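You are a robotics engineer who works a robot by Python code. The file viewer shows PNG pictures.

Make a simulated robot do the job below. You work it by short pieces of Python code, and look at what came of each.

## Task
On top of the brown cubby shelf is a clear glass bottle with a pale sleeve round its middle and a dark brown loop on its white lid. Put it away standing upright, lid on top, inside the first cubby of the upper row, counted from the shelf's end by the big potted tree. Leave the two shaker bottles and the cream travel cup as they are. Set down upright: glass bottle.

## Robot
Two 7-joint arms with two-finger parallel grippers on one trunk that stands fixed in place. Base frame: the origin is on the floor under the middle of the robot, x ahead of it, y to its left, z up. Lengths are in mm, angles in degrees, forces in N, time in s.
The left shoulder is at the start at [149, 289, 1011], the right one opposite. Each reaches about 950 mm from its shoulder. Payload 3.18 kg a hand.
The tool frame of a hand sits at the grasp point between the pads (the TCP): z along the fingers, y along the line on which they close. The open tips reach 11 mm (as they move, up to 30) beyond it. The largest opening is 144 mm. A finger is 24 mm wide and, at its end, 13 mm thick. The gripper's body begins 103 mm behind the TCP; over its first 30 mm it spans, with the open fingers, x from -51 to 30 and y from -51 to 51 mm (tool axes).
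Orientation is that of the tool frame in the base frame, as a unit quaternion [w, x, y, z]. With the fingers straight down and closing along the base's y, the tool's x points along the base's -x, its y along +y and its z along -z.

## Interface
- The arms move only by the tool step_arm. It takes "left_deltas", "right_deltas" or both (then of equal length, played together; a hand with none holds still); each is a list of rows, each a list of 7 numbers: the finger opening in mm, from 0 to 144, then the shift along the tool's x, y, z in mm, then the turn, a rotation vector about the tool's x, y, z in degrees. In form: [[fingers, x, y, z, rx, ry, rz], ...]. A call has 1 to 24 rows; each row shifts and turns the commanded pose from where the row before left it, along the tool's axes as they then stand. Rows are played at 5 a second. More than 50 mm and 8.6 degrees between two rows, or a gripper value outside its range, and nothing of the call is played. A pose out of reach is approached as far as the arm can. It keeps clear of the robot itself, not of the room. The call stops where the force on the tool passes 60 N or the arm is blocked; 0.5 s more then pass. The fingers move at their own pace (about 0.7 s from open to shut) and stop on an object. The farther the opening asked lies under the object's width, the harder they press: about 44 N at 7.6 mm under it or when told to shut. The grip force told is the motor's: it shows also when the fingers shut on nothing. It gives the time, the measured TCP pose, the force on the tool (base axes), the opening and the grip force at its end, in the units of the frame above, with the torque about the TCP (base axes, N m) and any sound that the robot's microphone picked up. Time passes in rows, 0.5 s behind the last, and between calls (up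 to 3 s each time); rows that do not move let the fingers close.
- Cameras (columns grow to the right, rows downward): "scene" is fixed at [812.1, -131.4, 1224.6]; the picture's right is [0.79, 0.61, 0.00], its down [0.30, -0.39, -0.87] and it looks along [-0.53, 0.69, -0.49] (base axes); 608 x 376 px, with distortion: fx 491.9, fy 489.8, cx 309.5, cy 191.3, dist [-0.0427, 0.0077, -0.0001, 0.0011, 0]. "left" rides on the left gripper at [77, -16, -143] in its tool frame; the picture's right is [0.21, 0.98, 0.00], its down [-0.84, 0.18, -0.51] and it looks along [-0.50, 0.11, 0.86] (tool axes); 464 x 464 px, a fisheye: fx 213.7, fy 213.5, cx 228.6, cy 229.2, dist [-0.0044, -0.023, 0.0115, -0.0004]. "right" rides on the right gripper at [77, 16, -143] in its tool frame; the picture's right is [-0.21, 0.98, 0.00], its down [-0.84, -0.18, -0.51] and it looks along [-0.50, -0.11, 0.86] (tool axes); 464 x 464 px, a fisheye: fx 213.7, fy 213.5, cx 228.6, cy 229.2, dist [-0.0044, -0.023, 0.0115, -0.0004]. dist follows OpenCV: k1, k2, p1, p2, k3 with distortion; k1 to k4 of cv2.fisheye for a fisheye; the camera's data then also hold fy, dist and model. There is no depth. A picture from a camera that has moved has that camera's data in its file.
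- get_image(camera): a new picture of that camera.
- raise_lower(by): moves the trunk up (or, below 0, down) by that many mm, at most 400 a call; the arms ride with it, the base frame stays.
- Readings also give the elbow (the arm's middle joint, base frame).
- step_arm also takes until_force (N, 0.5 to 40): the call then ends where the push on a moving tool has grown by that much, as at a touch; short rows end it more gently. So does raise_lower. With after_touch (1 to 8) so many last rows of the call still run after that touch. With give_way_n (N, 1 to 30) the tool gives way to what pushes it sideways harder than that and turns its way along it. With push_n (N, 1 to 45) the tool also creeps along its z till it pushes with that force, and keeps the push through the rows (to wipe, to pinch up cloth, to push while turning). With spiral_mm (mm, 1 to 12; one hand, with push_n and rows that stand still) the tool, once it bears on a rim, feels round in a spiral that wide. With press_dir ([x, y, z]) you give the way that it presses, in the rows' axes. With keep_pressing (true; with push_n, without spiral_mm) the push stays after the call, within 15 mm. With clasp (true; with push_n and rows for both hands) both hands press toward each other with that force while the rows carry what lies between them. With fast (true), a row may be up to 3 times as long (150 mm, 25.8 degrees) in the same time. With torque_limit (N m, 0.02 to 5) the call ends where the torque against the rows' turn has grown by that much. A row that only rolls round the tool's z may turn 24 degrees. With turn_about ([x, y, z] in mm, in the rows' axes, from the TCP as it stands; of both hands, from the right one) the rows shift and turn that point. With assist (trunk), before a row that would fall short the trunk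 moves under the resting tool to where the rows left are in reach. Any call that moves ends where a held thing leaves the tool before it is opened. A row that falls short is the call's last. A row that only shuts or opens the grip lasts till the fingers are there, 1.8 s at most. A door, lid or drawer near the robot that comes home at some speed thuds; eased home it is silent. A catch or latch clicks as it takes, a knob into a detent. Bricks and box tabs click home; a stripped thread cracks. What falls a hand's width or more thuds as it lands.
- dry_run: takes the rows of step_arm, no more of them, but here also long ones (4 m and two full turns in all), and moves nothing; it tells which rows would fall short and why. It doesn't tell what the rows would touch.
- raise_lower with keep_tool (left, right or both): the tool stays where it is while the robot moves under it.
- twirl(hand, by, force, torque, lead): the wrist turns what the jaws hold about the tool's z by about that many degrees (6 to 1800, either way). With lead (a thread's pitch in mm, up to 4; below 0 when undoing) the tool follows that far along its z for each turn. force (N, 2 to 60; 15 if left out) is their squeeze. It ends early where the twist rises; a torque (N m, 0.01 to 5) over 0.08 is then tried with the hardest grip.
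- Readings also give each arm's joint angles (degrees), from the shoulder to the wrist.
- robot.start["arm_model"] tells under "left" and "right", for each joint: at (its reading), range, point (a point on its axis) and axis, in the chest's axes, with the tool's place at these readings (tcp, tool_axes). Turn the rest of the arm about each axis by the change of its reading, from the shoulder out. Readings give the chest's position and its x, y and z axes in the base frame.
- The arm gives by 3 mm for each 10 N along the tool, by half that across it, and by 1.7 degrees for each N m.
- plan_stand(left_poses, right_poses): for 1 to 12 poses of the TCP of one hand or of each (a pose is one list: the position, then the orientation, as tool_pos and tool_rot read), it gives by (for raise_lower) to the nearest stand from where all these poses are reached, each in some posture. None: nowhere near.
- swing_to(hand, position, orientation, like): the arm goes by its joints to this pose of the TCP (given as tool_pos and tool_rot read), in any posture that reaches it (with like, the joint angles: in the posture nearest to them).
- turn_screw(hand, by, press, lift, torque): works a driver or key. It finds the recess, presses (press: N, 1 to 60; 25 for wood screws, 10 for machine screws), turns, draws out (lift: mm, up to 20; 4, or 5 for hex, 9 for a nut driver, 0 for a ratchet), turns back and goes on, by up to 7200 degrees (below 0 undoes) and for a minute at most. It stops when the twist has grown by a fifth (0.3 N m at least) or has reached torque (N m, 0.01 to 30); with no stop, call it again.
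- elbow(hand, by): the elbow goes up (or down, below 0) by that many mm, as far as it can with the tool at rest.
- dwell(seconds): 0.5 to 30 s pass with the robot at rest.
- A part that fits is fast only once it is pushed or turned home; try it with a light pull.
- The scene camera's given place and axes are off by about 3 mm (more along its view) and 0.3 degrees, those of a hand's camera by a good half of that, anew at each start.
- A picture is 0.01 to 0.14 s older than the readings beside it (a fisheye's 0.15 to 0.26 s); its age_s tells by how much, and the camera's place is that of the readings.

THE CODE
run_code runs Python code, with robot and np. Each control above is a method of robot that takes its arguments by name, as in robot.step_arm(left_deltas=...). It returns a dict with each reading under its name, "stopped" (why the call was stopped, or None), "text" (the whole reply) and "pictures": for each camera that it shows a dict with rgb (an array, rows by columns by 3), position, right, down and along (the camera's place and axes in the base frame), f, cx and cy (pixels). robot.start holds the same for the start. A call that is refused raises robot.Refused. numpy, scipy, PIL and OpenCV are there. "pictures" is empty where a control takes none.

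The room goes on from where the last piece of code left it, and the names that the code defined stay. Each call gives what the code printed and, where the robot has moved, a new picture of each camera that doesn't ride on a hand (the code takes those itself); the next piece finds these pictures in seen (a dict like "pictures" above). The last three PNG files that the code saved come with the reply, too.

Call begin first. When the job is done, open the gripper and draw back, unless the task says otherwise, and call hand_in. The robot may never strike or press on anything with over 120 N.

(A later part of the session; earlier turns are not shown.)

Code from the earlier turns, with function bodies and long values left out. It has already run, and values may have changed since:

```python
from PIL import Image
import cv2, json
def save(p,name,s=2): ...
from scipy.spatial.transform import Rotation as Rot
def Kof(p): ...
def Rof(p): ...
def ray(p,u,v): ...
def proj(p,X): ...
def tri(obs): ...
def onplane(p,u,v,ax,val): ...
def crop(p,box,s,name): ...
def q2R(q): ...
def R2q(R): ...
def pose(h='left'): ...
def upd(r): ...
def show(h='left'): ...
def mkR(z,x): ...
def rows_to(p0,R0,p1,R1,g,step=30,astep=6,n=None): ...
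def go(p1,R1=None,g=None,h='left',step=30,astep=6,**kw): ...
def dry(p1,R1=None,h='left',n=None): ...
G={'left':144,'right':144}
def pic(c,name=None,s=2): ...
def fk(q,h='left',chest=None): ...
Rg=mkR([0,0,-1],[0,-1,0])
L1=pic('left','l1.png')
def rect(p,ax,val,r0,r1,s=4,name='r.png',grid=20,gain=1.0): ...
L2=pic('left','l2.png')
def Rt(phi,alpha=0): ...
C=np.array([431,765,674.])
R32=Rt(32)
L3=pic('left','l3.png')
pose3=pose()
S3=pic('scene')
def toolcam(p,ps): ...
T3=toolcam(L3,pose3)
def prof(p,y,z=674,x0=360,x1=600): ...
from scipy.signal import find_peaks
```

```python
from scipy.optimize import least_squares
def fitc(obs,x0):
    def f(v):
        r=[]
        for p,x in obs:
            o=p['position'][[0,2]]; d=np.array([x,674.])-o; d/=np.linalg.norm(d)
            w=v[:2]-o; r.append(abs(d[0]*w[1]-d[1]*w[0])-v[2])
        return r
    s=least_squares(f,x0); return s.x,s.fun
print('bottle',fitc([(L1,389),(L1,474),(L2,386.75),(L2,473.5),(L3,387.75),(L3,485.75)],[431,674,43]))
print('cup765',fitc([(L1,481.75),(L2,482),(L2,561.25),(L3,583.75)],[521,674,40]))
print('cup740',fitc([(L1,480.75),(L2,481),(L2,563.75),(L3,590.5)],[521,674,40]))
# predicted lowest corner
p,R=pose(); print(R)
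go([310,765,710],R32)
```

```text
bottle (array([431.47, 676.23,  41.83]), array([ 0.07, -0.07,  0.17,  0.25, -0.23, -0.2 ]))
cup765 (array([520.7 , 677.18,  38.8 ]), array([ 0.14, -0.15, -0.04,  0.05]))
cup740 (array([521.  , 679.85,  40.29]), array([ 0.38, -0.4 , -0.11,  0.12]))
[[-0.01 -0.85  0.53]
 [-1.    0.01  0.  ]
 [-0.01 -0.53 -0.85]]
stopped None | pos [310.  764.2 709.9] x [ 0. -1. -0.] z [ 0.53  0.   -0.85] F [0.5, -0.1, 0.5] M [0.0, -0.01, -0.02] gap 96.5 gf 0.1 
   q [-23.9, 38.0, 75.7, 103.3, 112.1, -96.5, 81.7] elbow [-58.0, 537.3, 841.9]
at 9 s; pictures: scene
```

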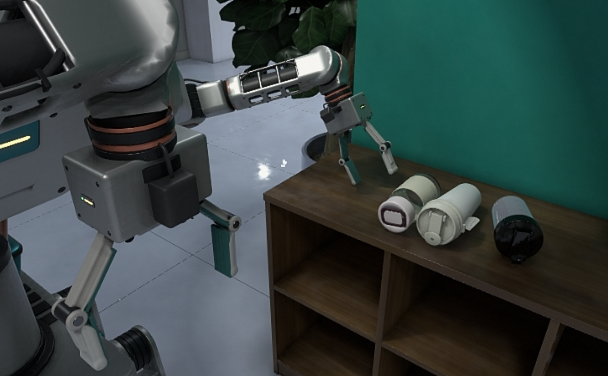

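```python
go([305,765,695],R32)
r=go([305,765,675],R32,step=1.5,until_force=2.5)
r=upd(robot.dwell(seconds=0.5)); show()
pt=pose()
go(pt[0]+[0,0,25],R32)
```

```text
stopped None | pos [305.7 764.4 694.8] x [ 0.   -1.    0.01] z [ 0.53 -0.01 -0.85] F [-0.6, 0.1, 0.2] M [0.0, -0.02, 0.02] gap 96.5 gf 0.1 
   q [-23.1, 37.2, 74.3, 101.9, 111.6, -95.9, 79.9] elbow [-58.7, 529.4, 839.2]
t: 12.0
left_tool_pos: [304.9, 766.7, 686.9]
left_tool_rot: [-0.194, 0.68, -0.679, 0.197]
left_wrist_force: [0.4, -0.4, -0.3]
left_moment: [0.0, -0.02, -0.01]
left_finger_gap: 96.5
left_gripper_force: 0.1
left_joint angles: [-22.4, 36.4, 73.6, 101.5, 110.5, -95.0, 78.4]
left_elbow: [-60.7, 528.3, 833.8]
right_tool_pos: [490.1, 67.5, 898.9]
right_tool_rot: [-0.001, 0.001, 1.0, 0.001]
right_wrist_force: [0.1, 0.1, 0.6]
right_moment: [0.0, 0.02, 0.03]
right_finger_gap: 143.6
right_gripper_force: 0.1
right_joint angles: [137.1, 1.9, -87.2, 96.5, -107.0, 111.0, -120.6]
right_elbow: [490.7, -271.5, 1134.1]
left joints allow a turn about the tool's z of: [270.0, -100.0]
trunk travel left (down, up): [-103.0, 267.0]
chest position: [129.4, -0.7, 1023.4]
chest axes: [[0.8798, 0.0, -0.4753], [0.0, 1.0, 0.0], [0.4753, 0.0, 0.8798]]
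stopped in row 9 (left hand): the force on the tool changed by as much as was asked; the commanded pose now lies on the row's line, as far along as the tool got
stopped stopped in row 9 (left hand): the force on the tool changed by as much as was asked; the commanded pose now lies on the row's line, as far along as the tool got | pos [304.9 766.7 686.9] x [ 0. -1.  0.] z [ 0.53 -0.   -0.85] F [0.4, -0.4, -0.3] M [0.0, -0.02, -0.01] gap 96.5 gf 0.1 
   q [-22.4, 36.4, 73.6, 101.5, 110.5, -95.0, 78.4] elbow [-60.7, 528.3, 833.8]
stopped None | pos [304.9 766.7 687. ] x [ 0. -1.  0.] z [ 0.53 -0.   -0.85] F [-0.4, -0.1, 0.4] M [0.01, 0.0, -0.03] gap 96.5 gf 0.1 
   q [-22.3, 36.4, 73.6, 101.5, 110.6, -95.0, 78.3] elbow [-60.7, 528.3, 833.8]
stopped None | pos [304.7 764.9 711.2] x [-0. -1. -0.] z [ 0.53  0.   -0.85] F [0.0, 0.1, -0.6] M [0.05, 0.0, 0.0] gap 96.5 gf 0.1 
   q [-25.1, 37.9, 76.2, 102.9, 113.0, -96.0, 80.6] elbow [-63.1, 537.6, 844.7]
at 13 s; pictures: scene
```

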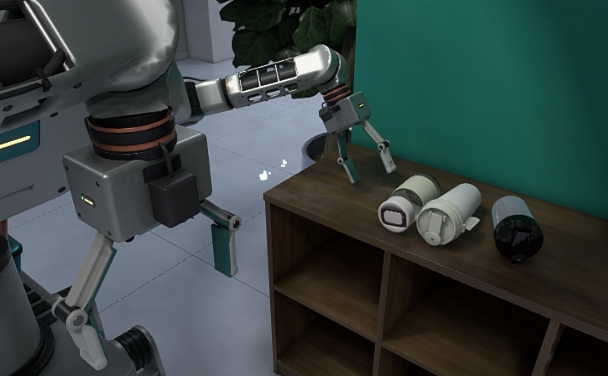

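```python
C=np.array([431.5,760,676.3]); R34=Rt(34)
go([335,760,760],R34,g=91)
go(C-75*R34[:,2],R34,step=15)
upd(robot.dwell(seconds=0.5)); 
def centring(p,ps,name,depth):
    T=toolcam(p,ps)
    rect(T,2,depth,(-100,120),(-90,90),5,name,grid=10)
    return T
L4=pic('left','l4.png'); pose4=pose(); show()
print('bottle axis in tool',pose4[1].T@(C-pose4[0]))
T4=centring(L4,pose4,'t4.png',75)
S4=pic('scene'); crop(S4,(320,100,500,260),6,'s4.png')
```

```text
stopped None | pos [335.8 761.3 761.5] x [ 0. -1.  0.] z [ 0.56 -0.   -0.83] F [0.6, -0.2, -0.6] M [-0.02, 0.02, -0.02] gap 90.5 gf 0.0 
   q [-27.3, 42.5, 80.8, 104.8, 117.3, -96.8, 86.9] elbow [-51.7, 555.1, 870.4]
stopped None | pos [389.1 758.9 738.8] x [-0. -1. -0.] z [ 0.56  0.   -0.83] F [0.3, 0.5, 0.2] M [0.01, -0.01, 0.02] gap 90.5 gf 0.0 
   q [-23.3, 47.3, 72.6, 102.9, 111.2, -90.5, 87.8] elbow [-24.7, 576.6, 864.6]
stopped None | pos [389.2 758.8 738.7] x [-0. -1. -0.] z [ 0.56 -0.   -0.83] F [-0.6, -0.7, -0.8] M [-0.01, 0.01, 0.01] gap 90.5 gf 0.1 
   q [-23.2, 47.2, 72.6, 103.0, 111.1, -90.4, 87.8] elbow [-24.7, 576.6, 864.6]
bottle axis in tool [-1.26  0.1  75.38]
at 16 s; pictures: scene, l4.png, t4.png, s4.png
```

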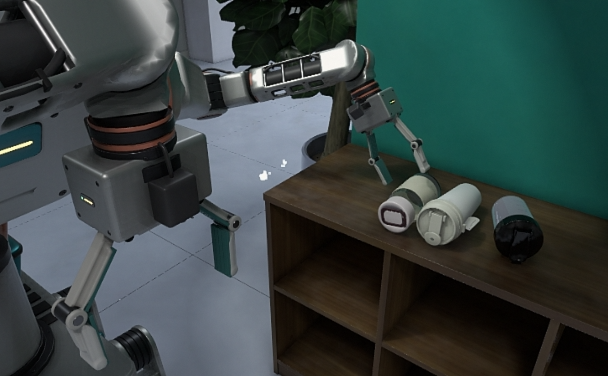

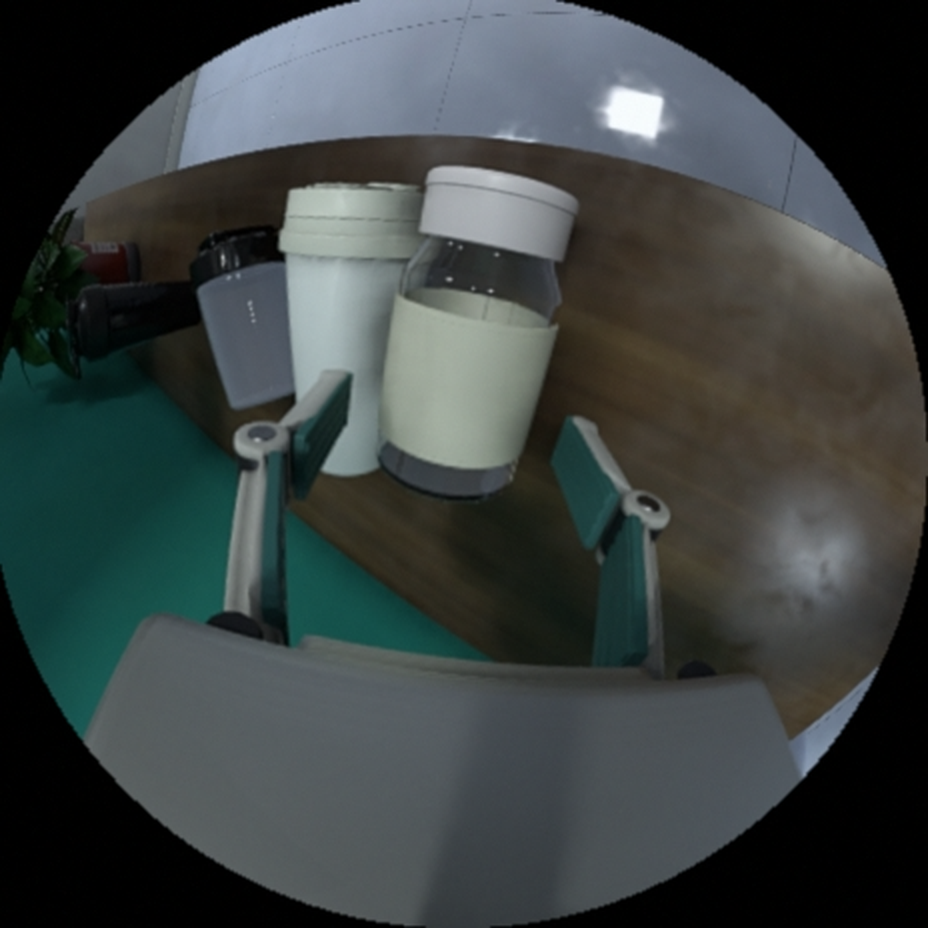

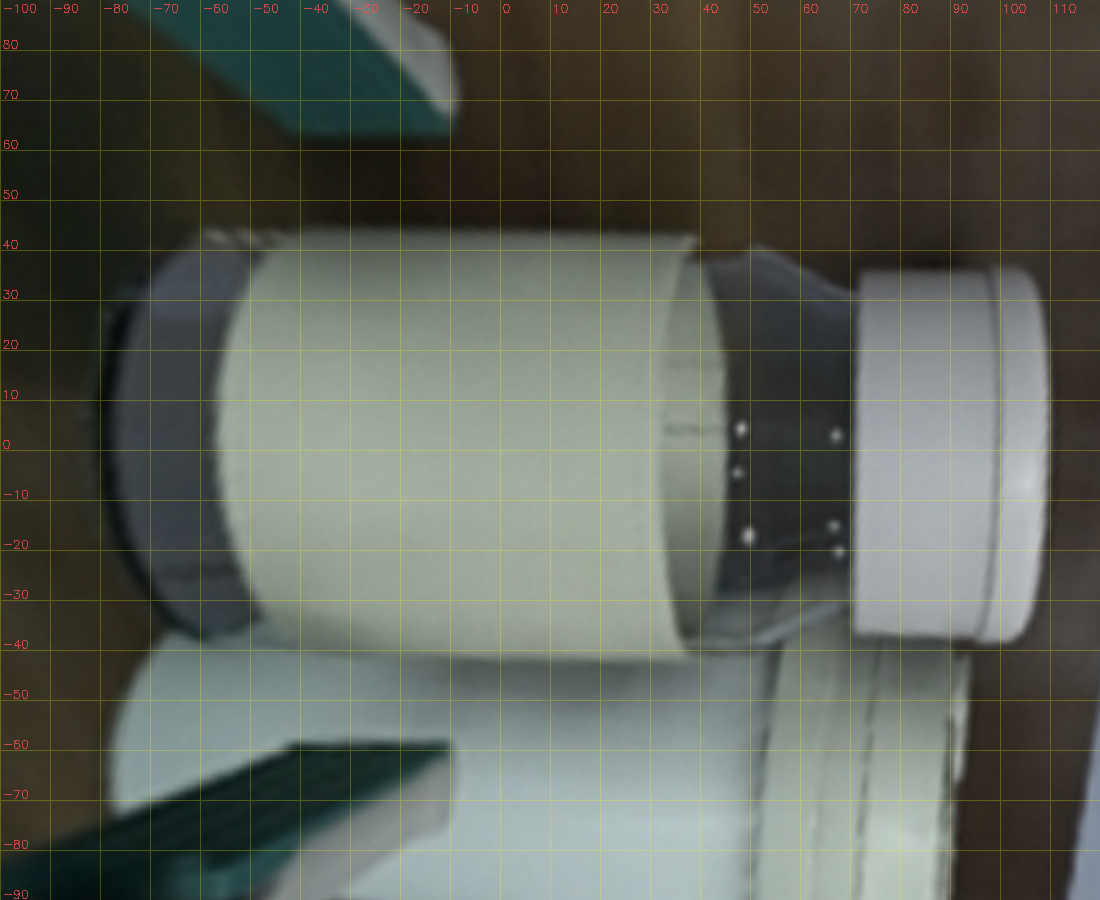

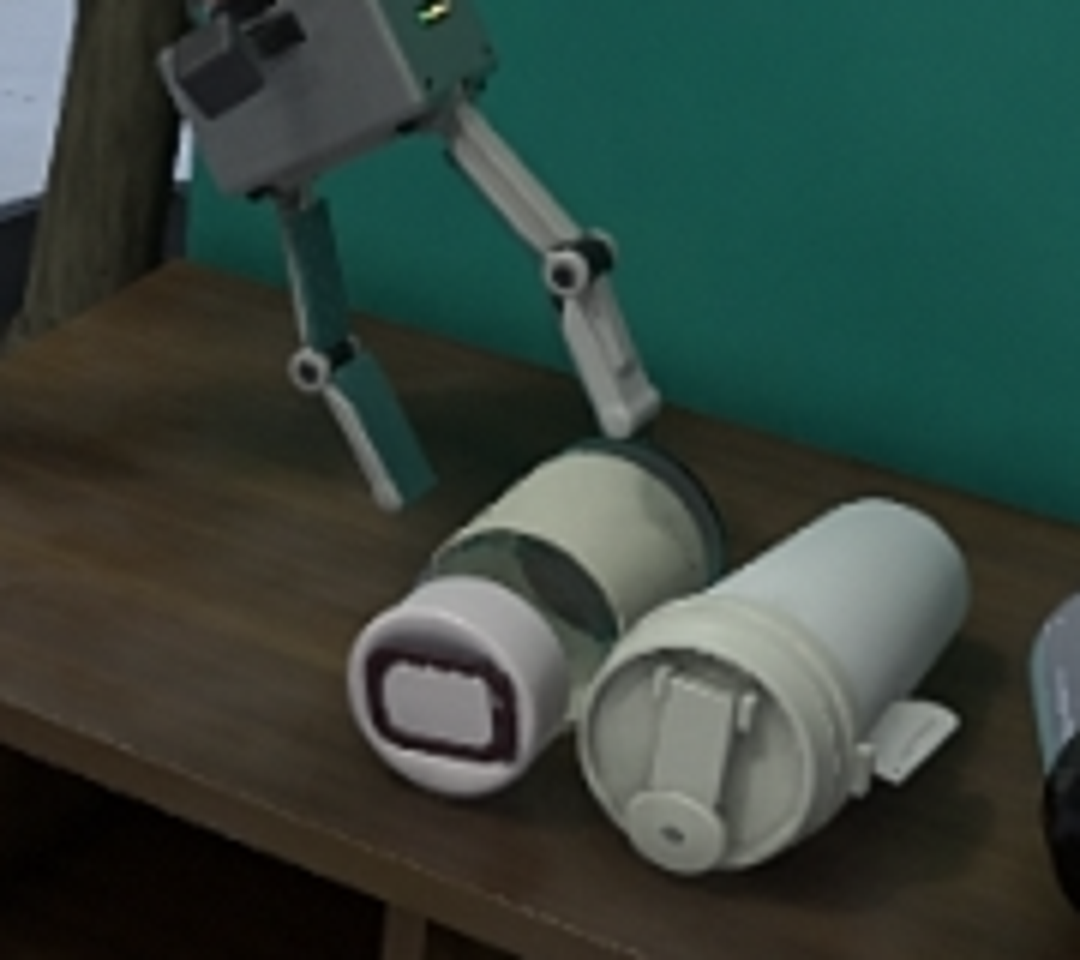

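```python
def rel(d=(0,0,0),rv=(0,0,0),g=None,n=1,h='left',**kw):
    if g is None: g=G[h]
    G[h]=g
    rows=[[float(g)]+[float(a)/n for a in d]+[float(a)/n for a in rv] for i in range(n)]
    r=upd(robot.step_arm(**{h+'_deltas':rows},**kw)); show(h); return r
rel((0,3,0),(0,0,-1.2))
rel((0,0,38),n=10,until_force=2.5)
upd(robot.dwell(seconds=0.5)); 
L5=pic('left','l5.png'); pose5=pose(); show()
b=pose5[1].T@(C-pose5[0]);print('bottle axis in tool',b)
T5=centring(L5,pose5,'t5.png',b[2])
S5=pic('scene'); crop(S5,(320,100,500,260),6,'s5.png')
```

```text
stopped None | pos [387.1 759.6 737.5] x [ 0.02 -1.    0.01] z [ 0.56  0.   -0.83] F [0.5, 0.5, 0.3] M [0.03, 0.0, 0.0] gap 90.5 gf 0.0 
   q [-23.5, 46.8, 72.6, 103.2, 111.0, -90.2, 88.7] elbow [-21.7, 574.3, 864.9]
stopped None | pos [407.8 759.7 704.7] x [ 0.01 -1.    0.01] z [ 0.56 -0.   -0.83] F [0.0, -0.1, -0.2] M [0.03, 0.01, 0.01] gap 90.5 gf 0.0 
   q [-19.1, 47.4, 65.9, 100.9, 106.4, -86.6, 87.0] elbow [-9.8, 573.0, 852.1]
stopped None | pos [408.  759.7 704.6] x [ 0.01 -1.    0.01] z [ 0.56 -0.   -0.83] F [0.4, 0.4, -0.2] M [0.02, 0.01, -0.01] gap 90.5 gf 0.1 
   q [-19.0, 47.4, 65.9, 100.9, 106.4, -86.6, 87.0] elbow [-7.9, 574.7, 852.7]
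bottle axis in tool [-0.27 -3.52 36.62]
at 20 s; pictures: scene, l5.png, t5.png, s5.png
```

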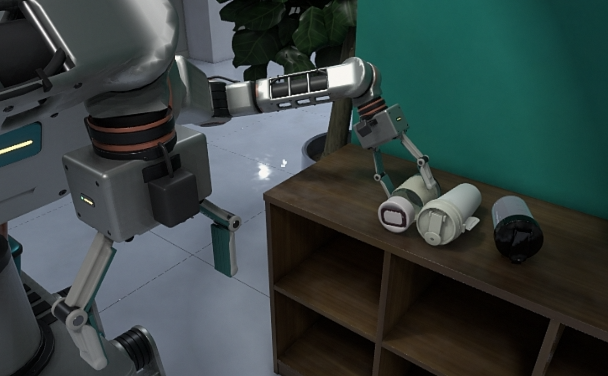

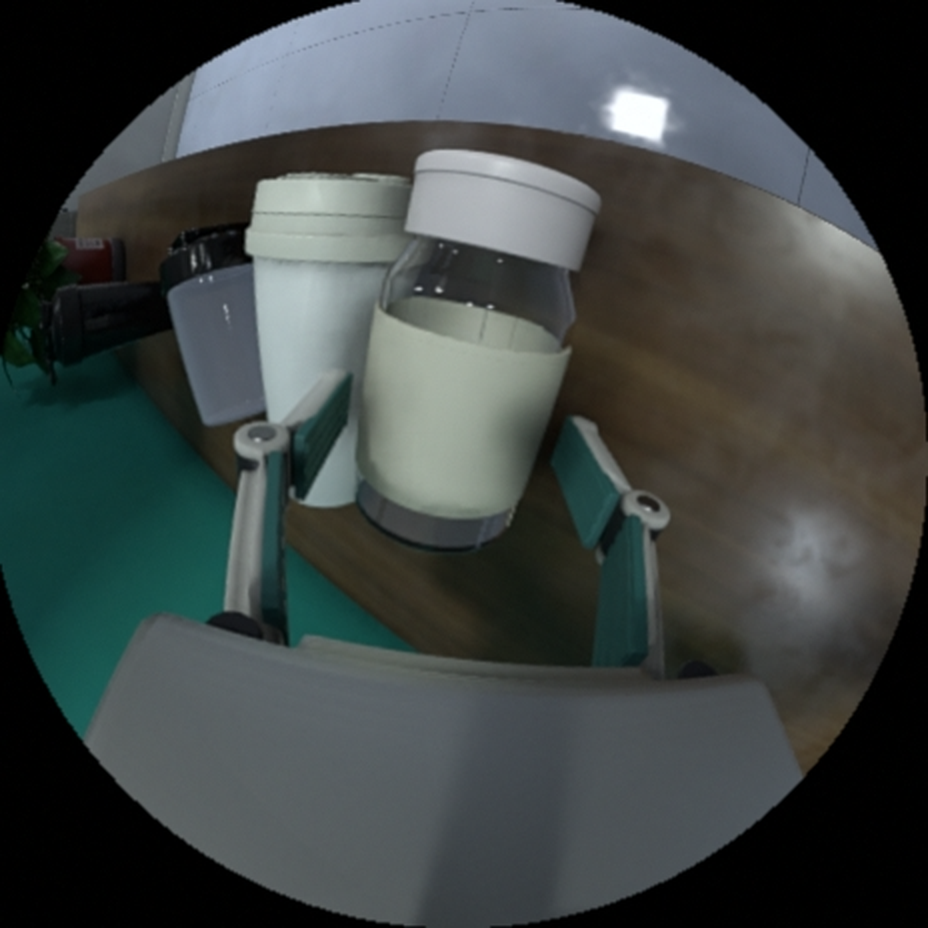

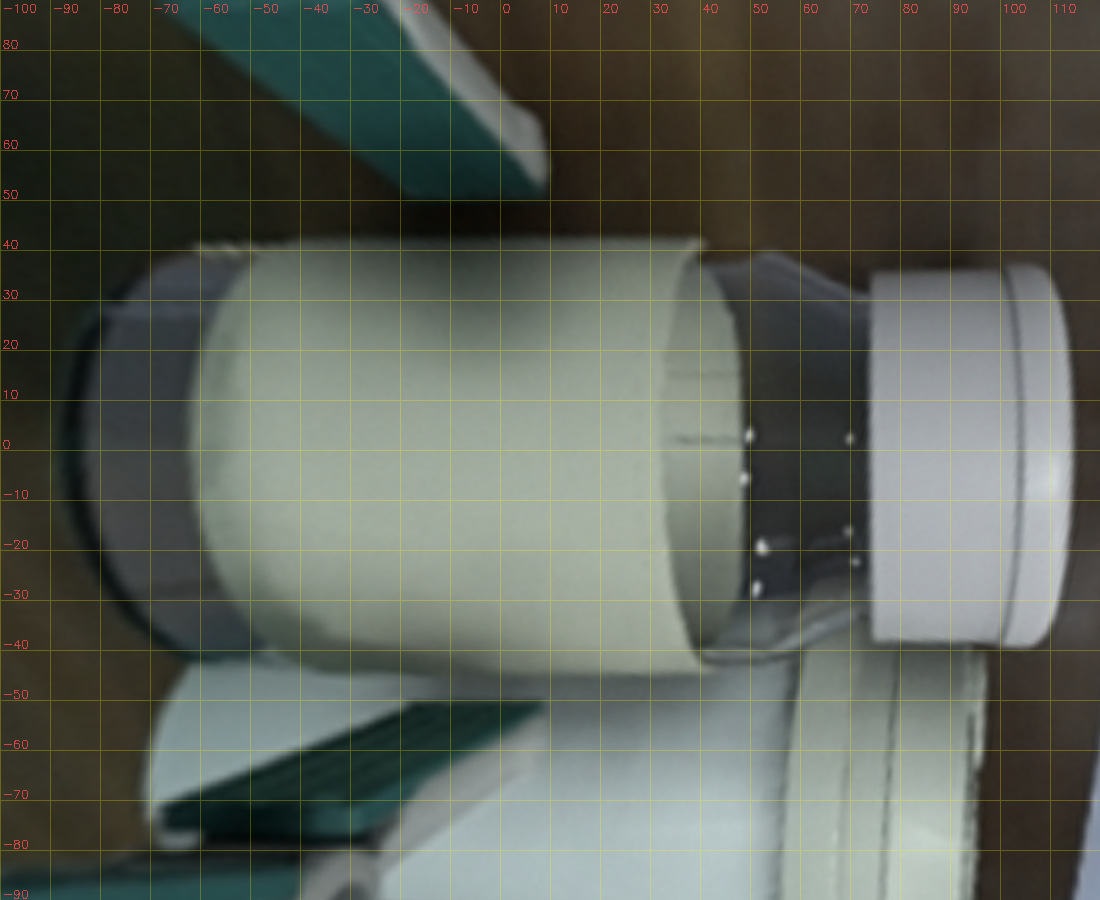

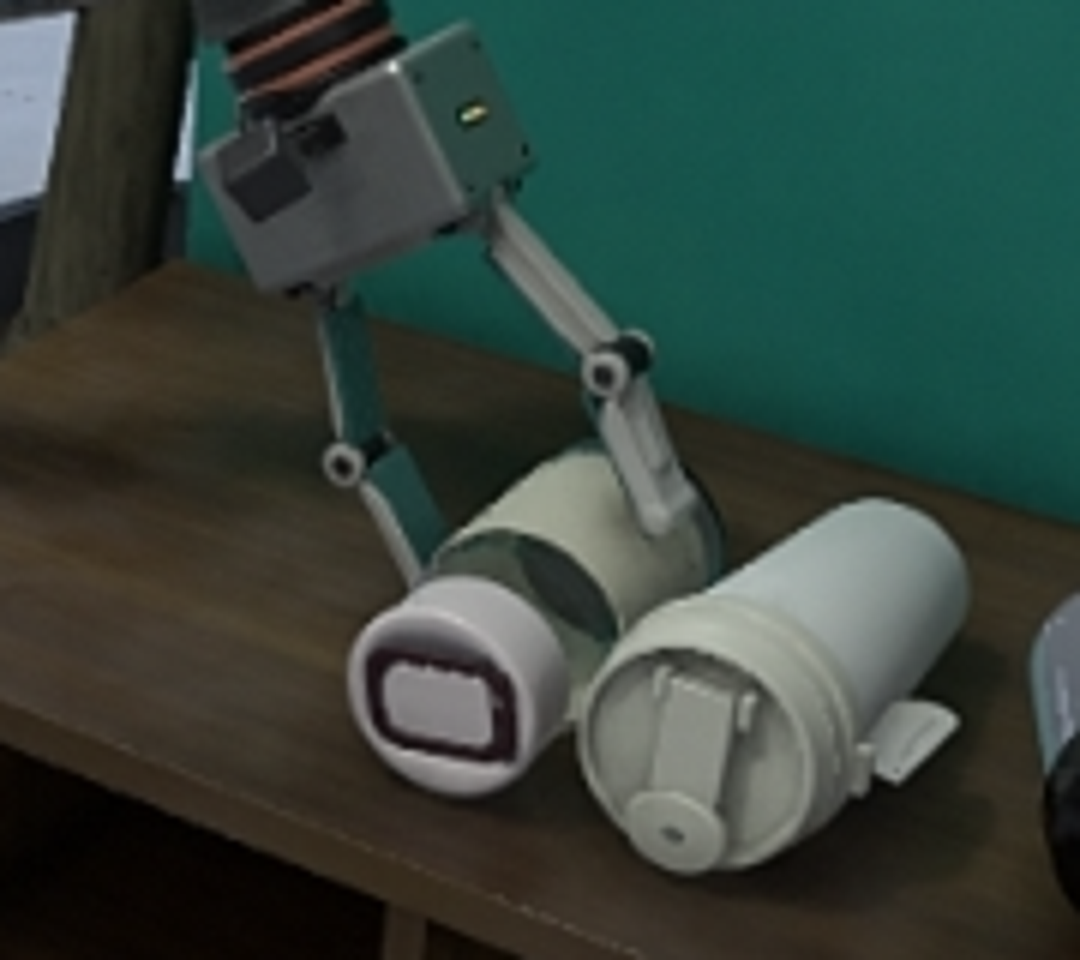

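```python
r=rel((0,0,18),n=9,until_force=2.0)
upd(robot.dwell(seconds=0.5)); 
L6=pic('left','l6.png'); pose6=pose(); show()
b=pose6[1].T@(C-pose6[0]);print('bottle axis in tool',b)
T6=centring(L6,pose6,'t6.png',b[2])
S6=pic('scene'); crop(S6,(320,100,500,260),6,'s6.png')
```

```text
stopped None | pos [417.7 759.  689.9] x [ 0.02 -1.    0.01] z [ 0.56  0.   -0.83] F [0.3, 0.0, -0.1] M [-0.03, 0.0, -0.03] gap 90.5 gf 0.4 
   q [-17.4, 47.7, 62.8, 99.8, 104.4, -84.4, 86.1] elbow [-4.0, 578.4, 847.9]
stopped None | pos [417.9 758.7 689.8] x [ 0.02 -1.    0.01] z [ 0.56  0.   -0.83] F [-0.4, 0.6, -0.5] M [0.0, -0.03, -0.03] gap 90.5 gf 0.1 
   q [-17.4, 47.7, 62.8, 99.8, 104.4, -84.4, 86.1] elbow [-2.1, 578.0, 849.0]
bottle axis in tool [-1.19 -3.71 18.81]
at 22 s; pictures: scene, l6.png, t6.png, s6.png
```

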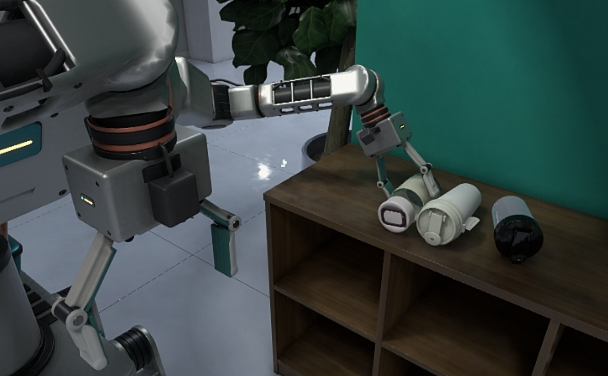

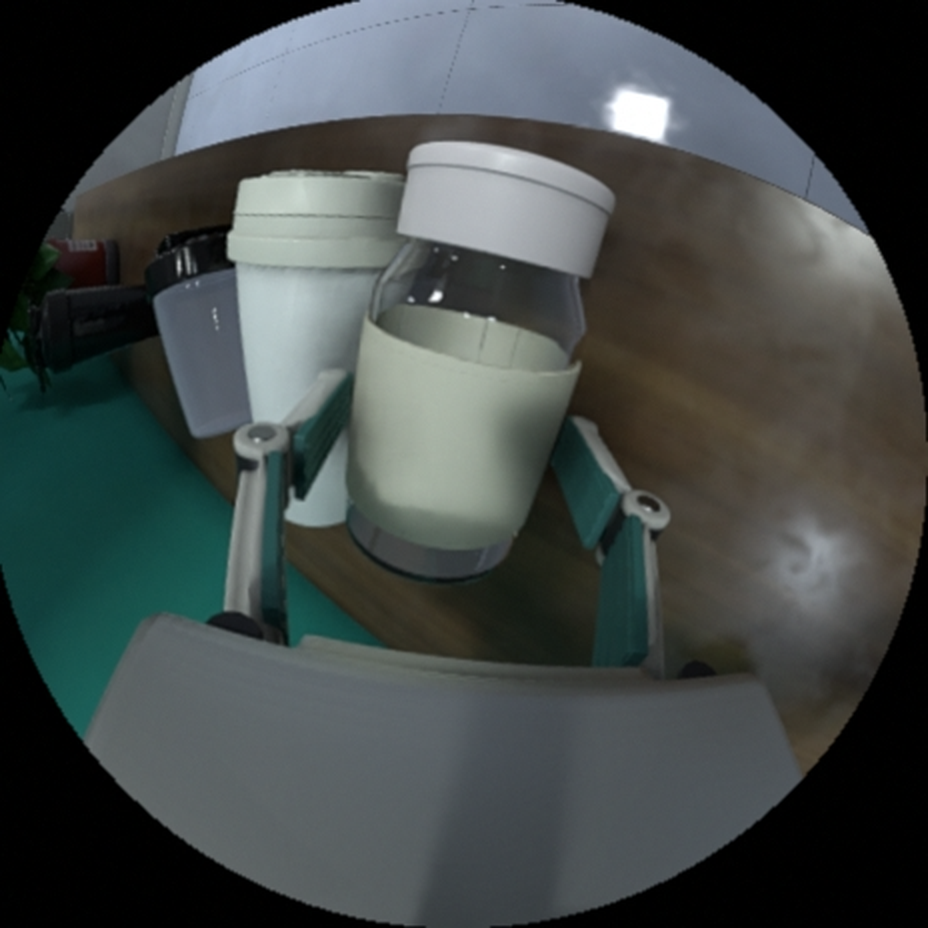

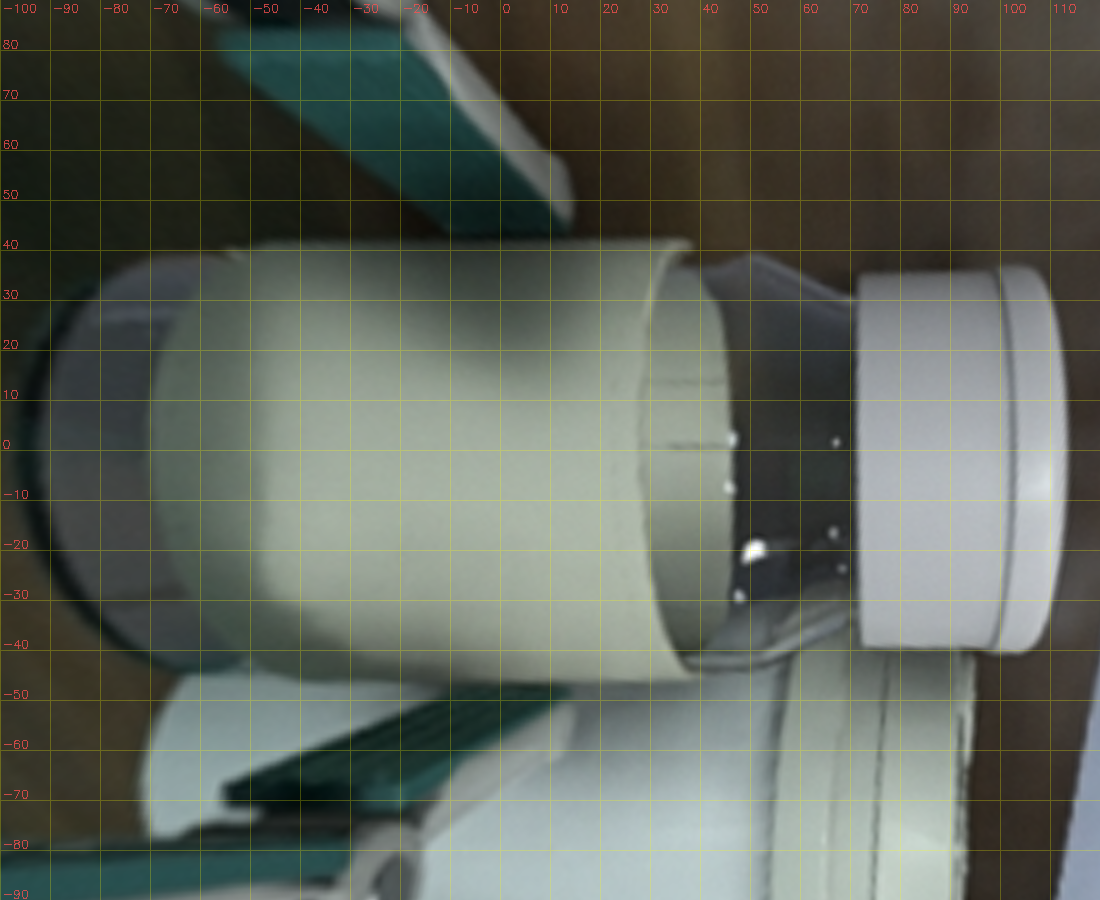

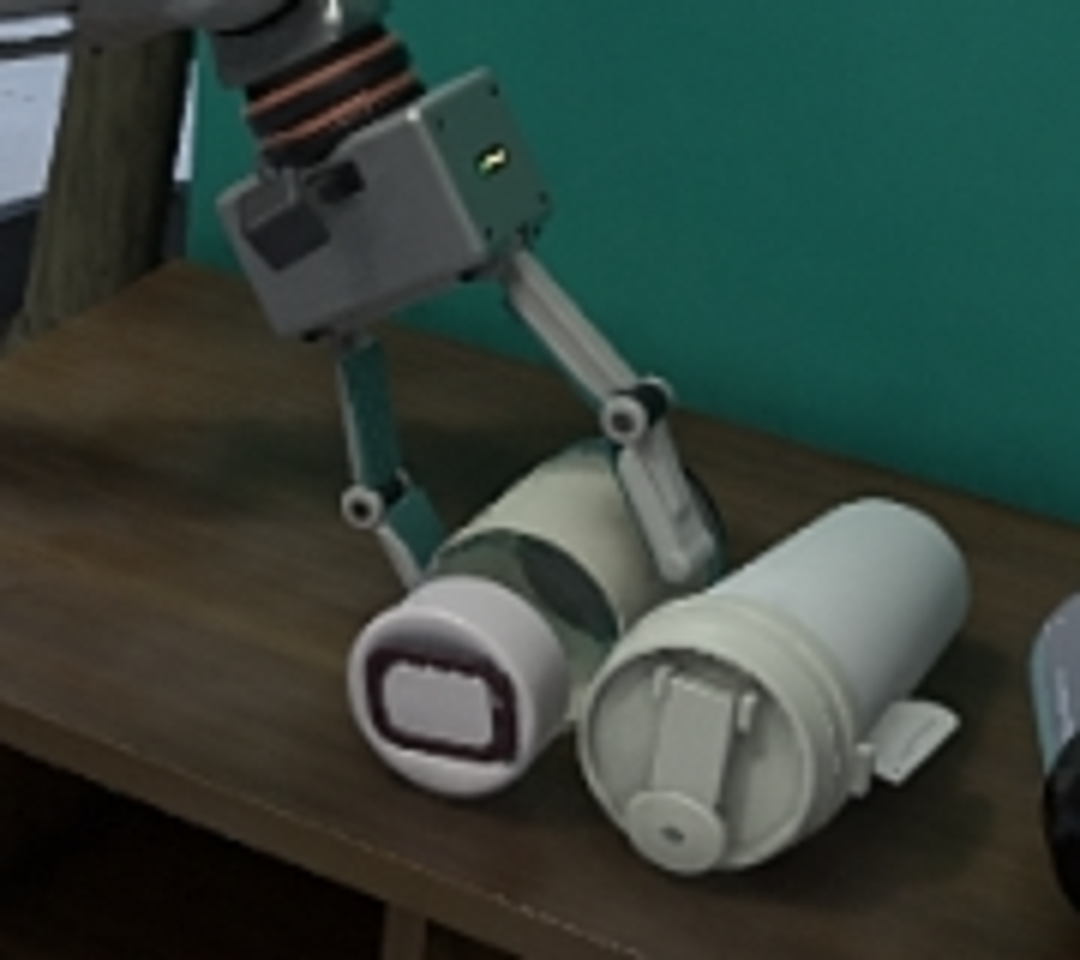

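```python
r=rel((0,0,2),n=2,until_force=2.0)
r=rel(g=86,n=2)
r=rel(g=79,n=3)
print(r['text'][-300:])
L7=pic('left','l7.png')
S7=pic('scene'); crop(S7,(320,100,500,260),6,'s7.png')
```

```text
stopped None | pos [419.3 759.9 689. ] x [ 0.02 -1.    0.01] z [ 0.56  0.   -0.83] F [1.0, 0.4, -0.2] M [-0.02, -0.01, -0.02] gap 90.5 gf 0.1 
   q [-17.2, 47.9, 62.5, 99.4, 104.3, -84.2, 85.9] elbow [-2.9, 577.7, 845.2]
stopped None | pos [419.4 760.  689. ] x [ 0.02 -1.    0.01] z [ 0.56  0.   -0.83] F [-0.6, 0.6, 0.8] M [0.0, -0.01, 0.0] gap 85.3 gf 0.1 
   q [-17.2, 48.0, 62.4, 99.3, 104.3, -84.2, 85.9] elbow [-2.9, 577.7, 845.2]
stopped None | pos [419.  759.9 689.4] x [ 0.02 -1.    0.01] z [ 0.57  0.   -0.82] F [1.9, 1.8, 2.8] M [-0.02, -0.08, 0.06] gap 81.1 gf 12.8 
   q [-17.1, 47.7, 62.5, 99.5, 104.2, -83.9, 85.7] elbow [-1.9, 575.8, 846.1]
6.7, 96.7, -106.9, 111.6, -120.6]
right_elbow: [491.9, -267.6, 1129.3]
left joints allow a turn about the tool's z of: [260.0, -90.0]
trunk travel left (down, up): [-98.0, 271.0]
chest position: [133.9, -0.4, 1019.8]
chest axes: [[0.8726, 0.0, -0.4885], [0.0, 1.0, 0.0001], [0.4885, -0.0001, 0.8726]]
at 25 s; pictures: scene, l7.png, s7.png
```

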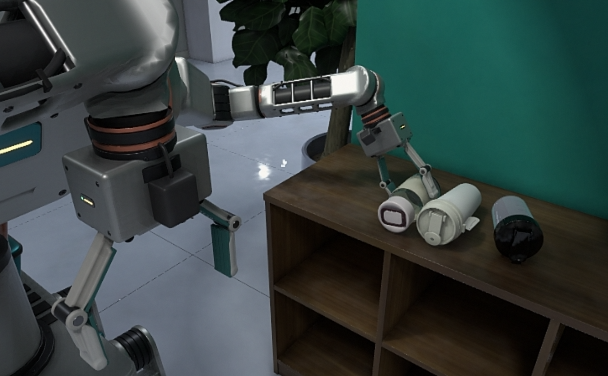

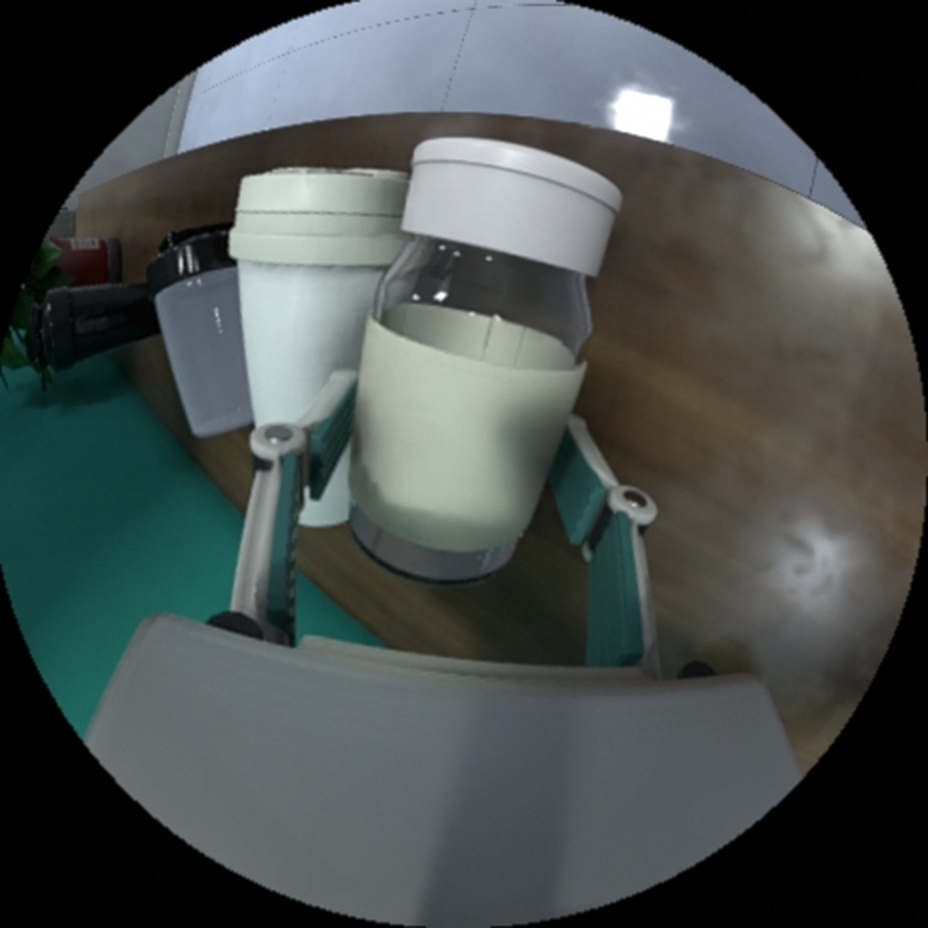

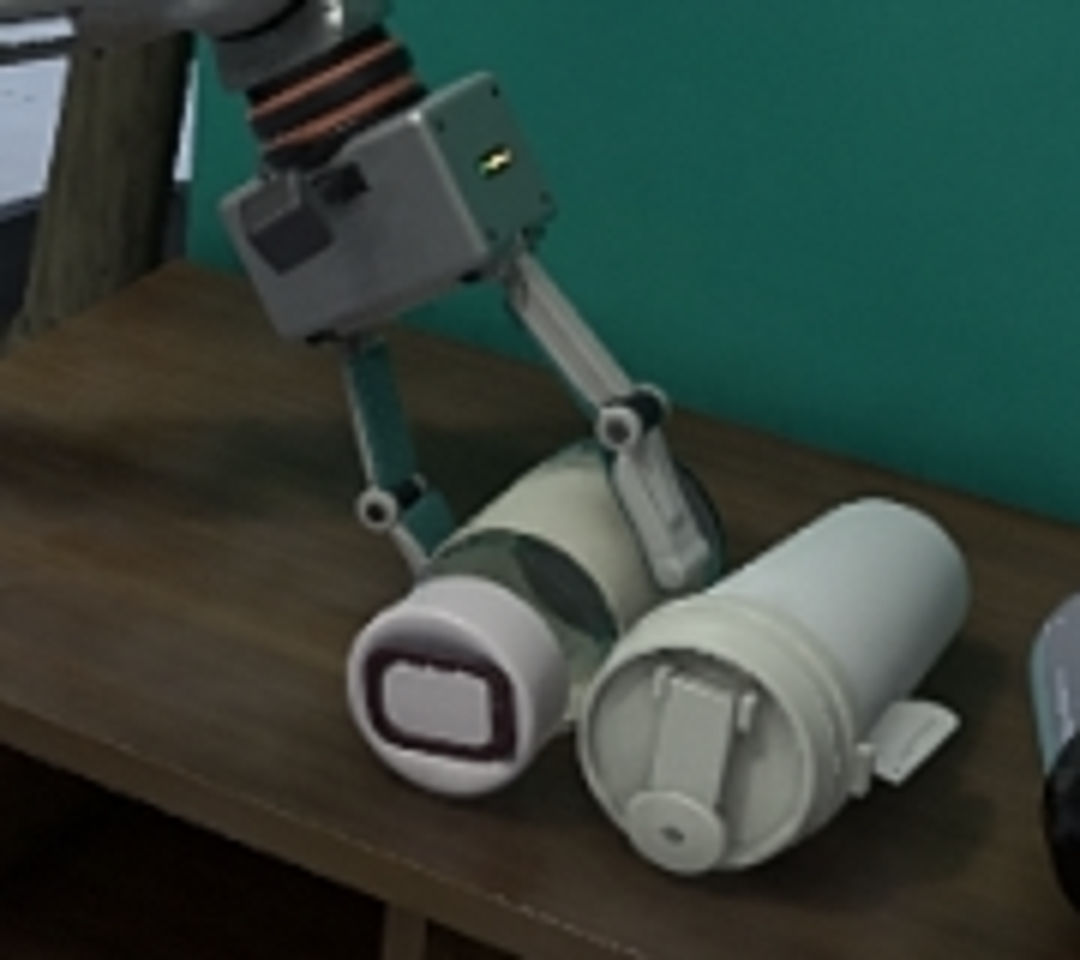

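```python
def relb(d,n=1,h='left',g=None,**kw):
    p,R=pose(h); return rel(R.T@np.array(d,float),n=n,h=h,g=g,**kw)
relb((-4,0,4),n=3)
relb((-16,0,1),n=5)
upd(robot.dwell(seconds=0.5)); show()
L8=pic('left','l8.png')
S8=pic('scene'); crop(S8,(320,100,500,260),6,'s8.png')
```

```text
stopped None | pos [415.2 759.1 692. ] x [ 0.01 -1.    0.01] z [ 0.56  0.   -0.83] F [0.3, 0.7, -3.4] M [0.07, 0.03, 0.01] gap 81.1 gf 13.1 
   q [-17.6, 47.6, 63.3, 99.9, 104.5, -84.5, 85.8] elbow [-3.2, 577.4, 850.7]
stopped None | pos [400.1 759.7 694.1] x [ 0.02 -1.    0.01] z [ 0.56 -0.   -0.83] F [-0.2, -0.4, -0.1] M [0.0, -0.01, -0.04] gap 82.7 gf 0.0 
   q [-19.2, 46.1, 65.3, 100.5, 106.1, -85.6, 85.1] elbow [-15.2, 569.9, 842.5]
stopped None | pos [400.2 759.8 694.1] x [ 0.02 -1.    0.01] z [ 0.56 -0.   -0.83] F [0.3, -0.4, -0.1] M [-0.02, -0.03, 0.04] gap 81.7 gf 10.5 
   q [-19.2, 46.1, 65.3, 100.5, 106.1, -85.6, 85.2] elbow [-15.2, 569.9, 842.5]
at 29 s; pictures: scene, l8.png, s8.png
```

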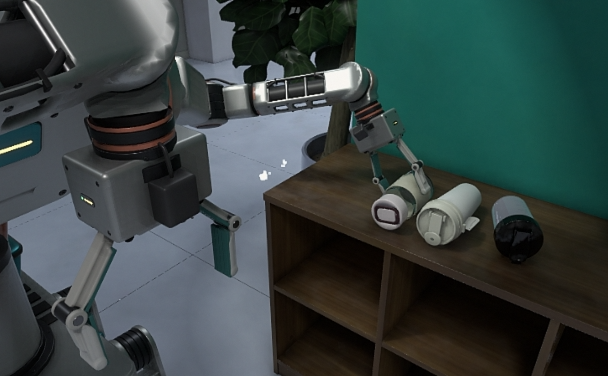

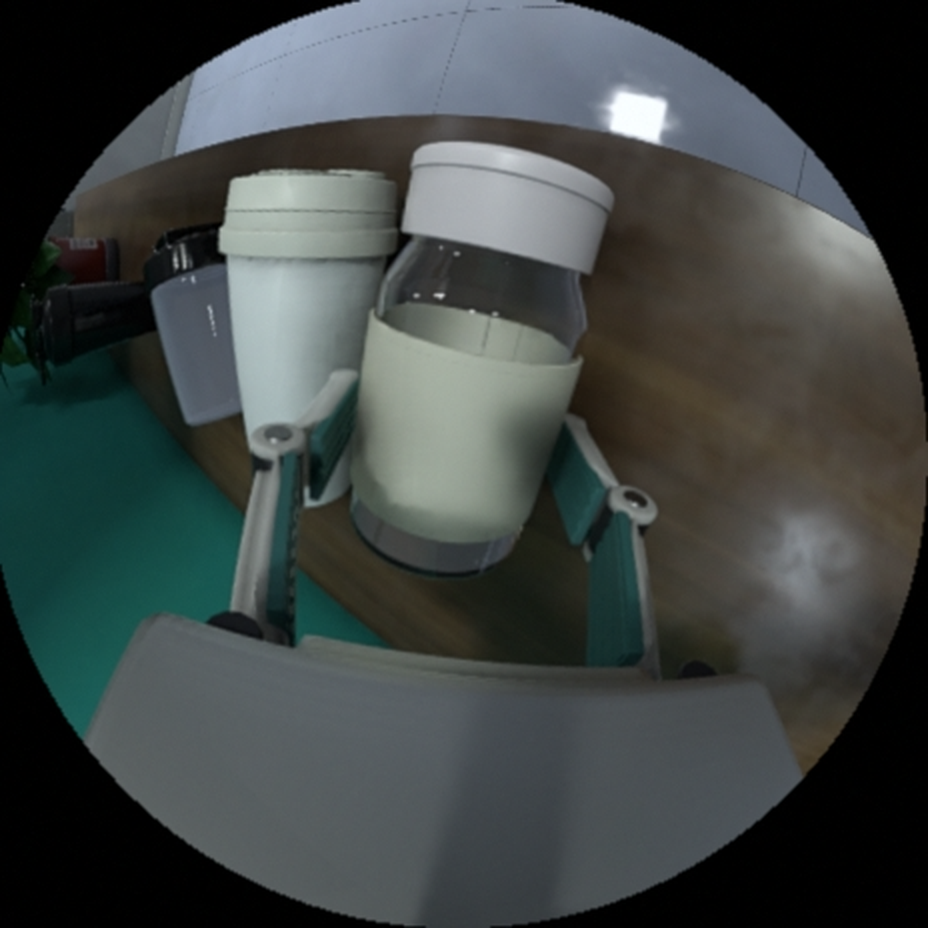

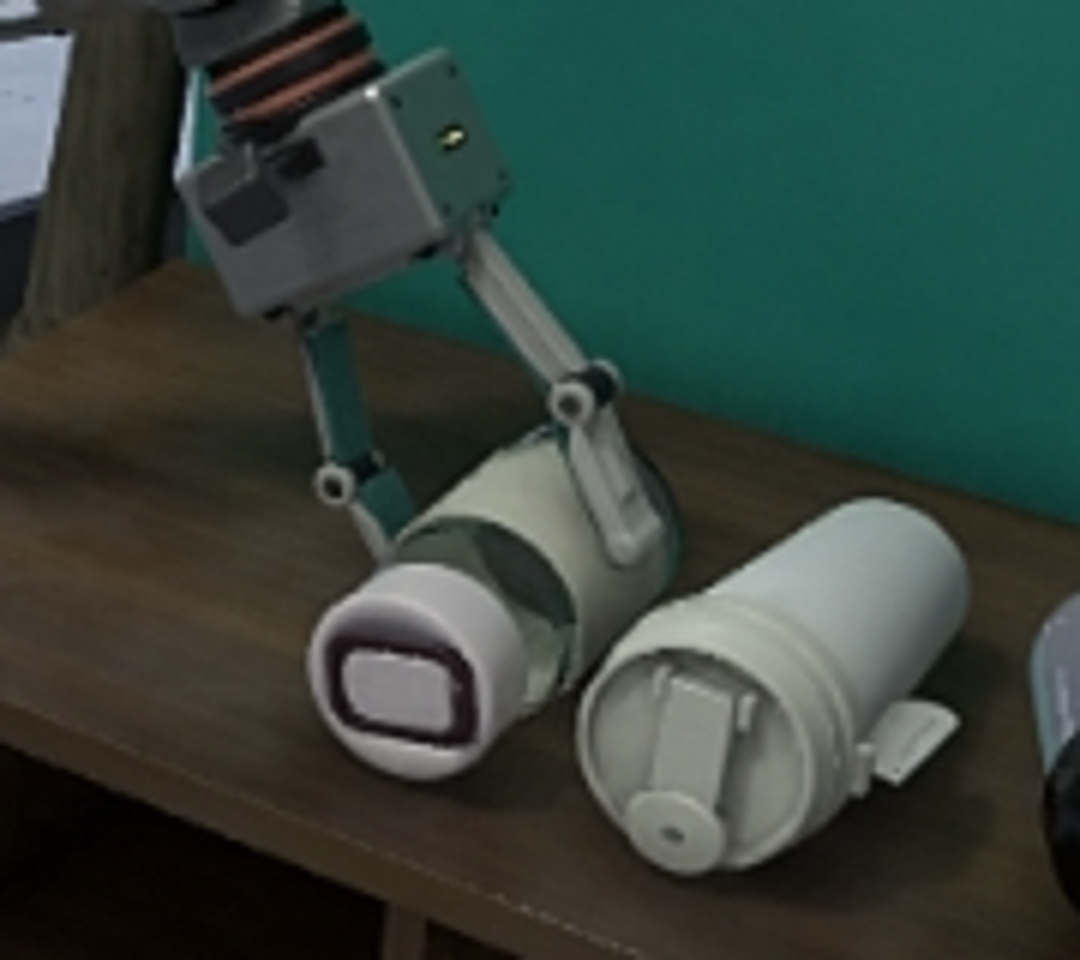

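```python
rel(g=93,n=3)
upd(robot.dwell(seconds=1.5))
L9=pic('left'); pose9=pose()
T9=centring(L9,pose9,'t9.png',23)
def dry_path(wps,h='left',g=90):
    p,R=pose(h); rows=[]
    for (p1,R1,n) in wps:
        rows+=rows_to(p,R,p1,R1,g,n=n); p,R=np.array(p1,float),R1
    r=robot.dry_run(**{h+'_deltas':rows}); print(len(rows),r['text']); return r
al=15
Rv=Rt(0,al)
def Rz(a): return Rot.from_euler('z',a,degrees=True).as_matrix()
def Rfin(al,yaw=0): return Rz(yaw)@mkR([0,np.cos(np.radians(al)),-np.sin(np.radians(al))],[0,0,1])
Rd=Rt(0,0)
wps=[([410,750,720],Rv,1),([410,750,676],Rv,1),([380,750,800],Rv,1),([330,700,820],Rz(-90)@Rd,2),([300,660,820],Rz(-179)@Rd,2),([300,660,820],Rfin(45),2),([280,540,800],Rfin(15),2),([272,540,440],Rfin(15),3),([272,750,440],Rfin(15),2)]
dry_path(wps)
print(robot.plan_stand(left_poses=[[272,540,440]+R2q(Rfin(15)),[272,750,414]+R2q(Rfin(15))])['text'])
```

```text
stopped None | pos [400.2 759.8 694.1] x [ 0.02 -1.    0.01] z [ 0.56 -0.   -0.83] F [0.1, 0.2, 0.2] M [0.06, -0.03, 0.02] gap 93.1 gf 0.8 
   q [-19.2, 46.1, 65.3, 100.5, 106.1, -85.6, 85.2] elbow [-15.2, 569.9, 842.5]
16 left hand would fall short: row 9, 10, 11, 12, 13, 14, 15, 16 (row 9: joint 4 at its end (1 is at the shoulder); short by 2.0 mm and 12.0 degrees; another posture of the arm reaches the last pose; with assist the robot looks for a place from which the rows are in reach)
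by: 0.0
at 31 s; pictures: scene, t9.png
```

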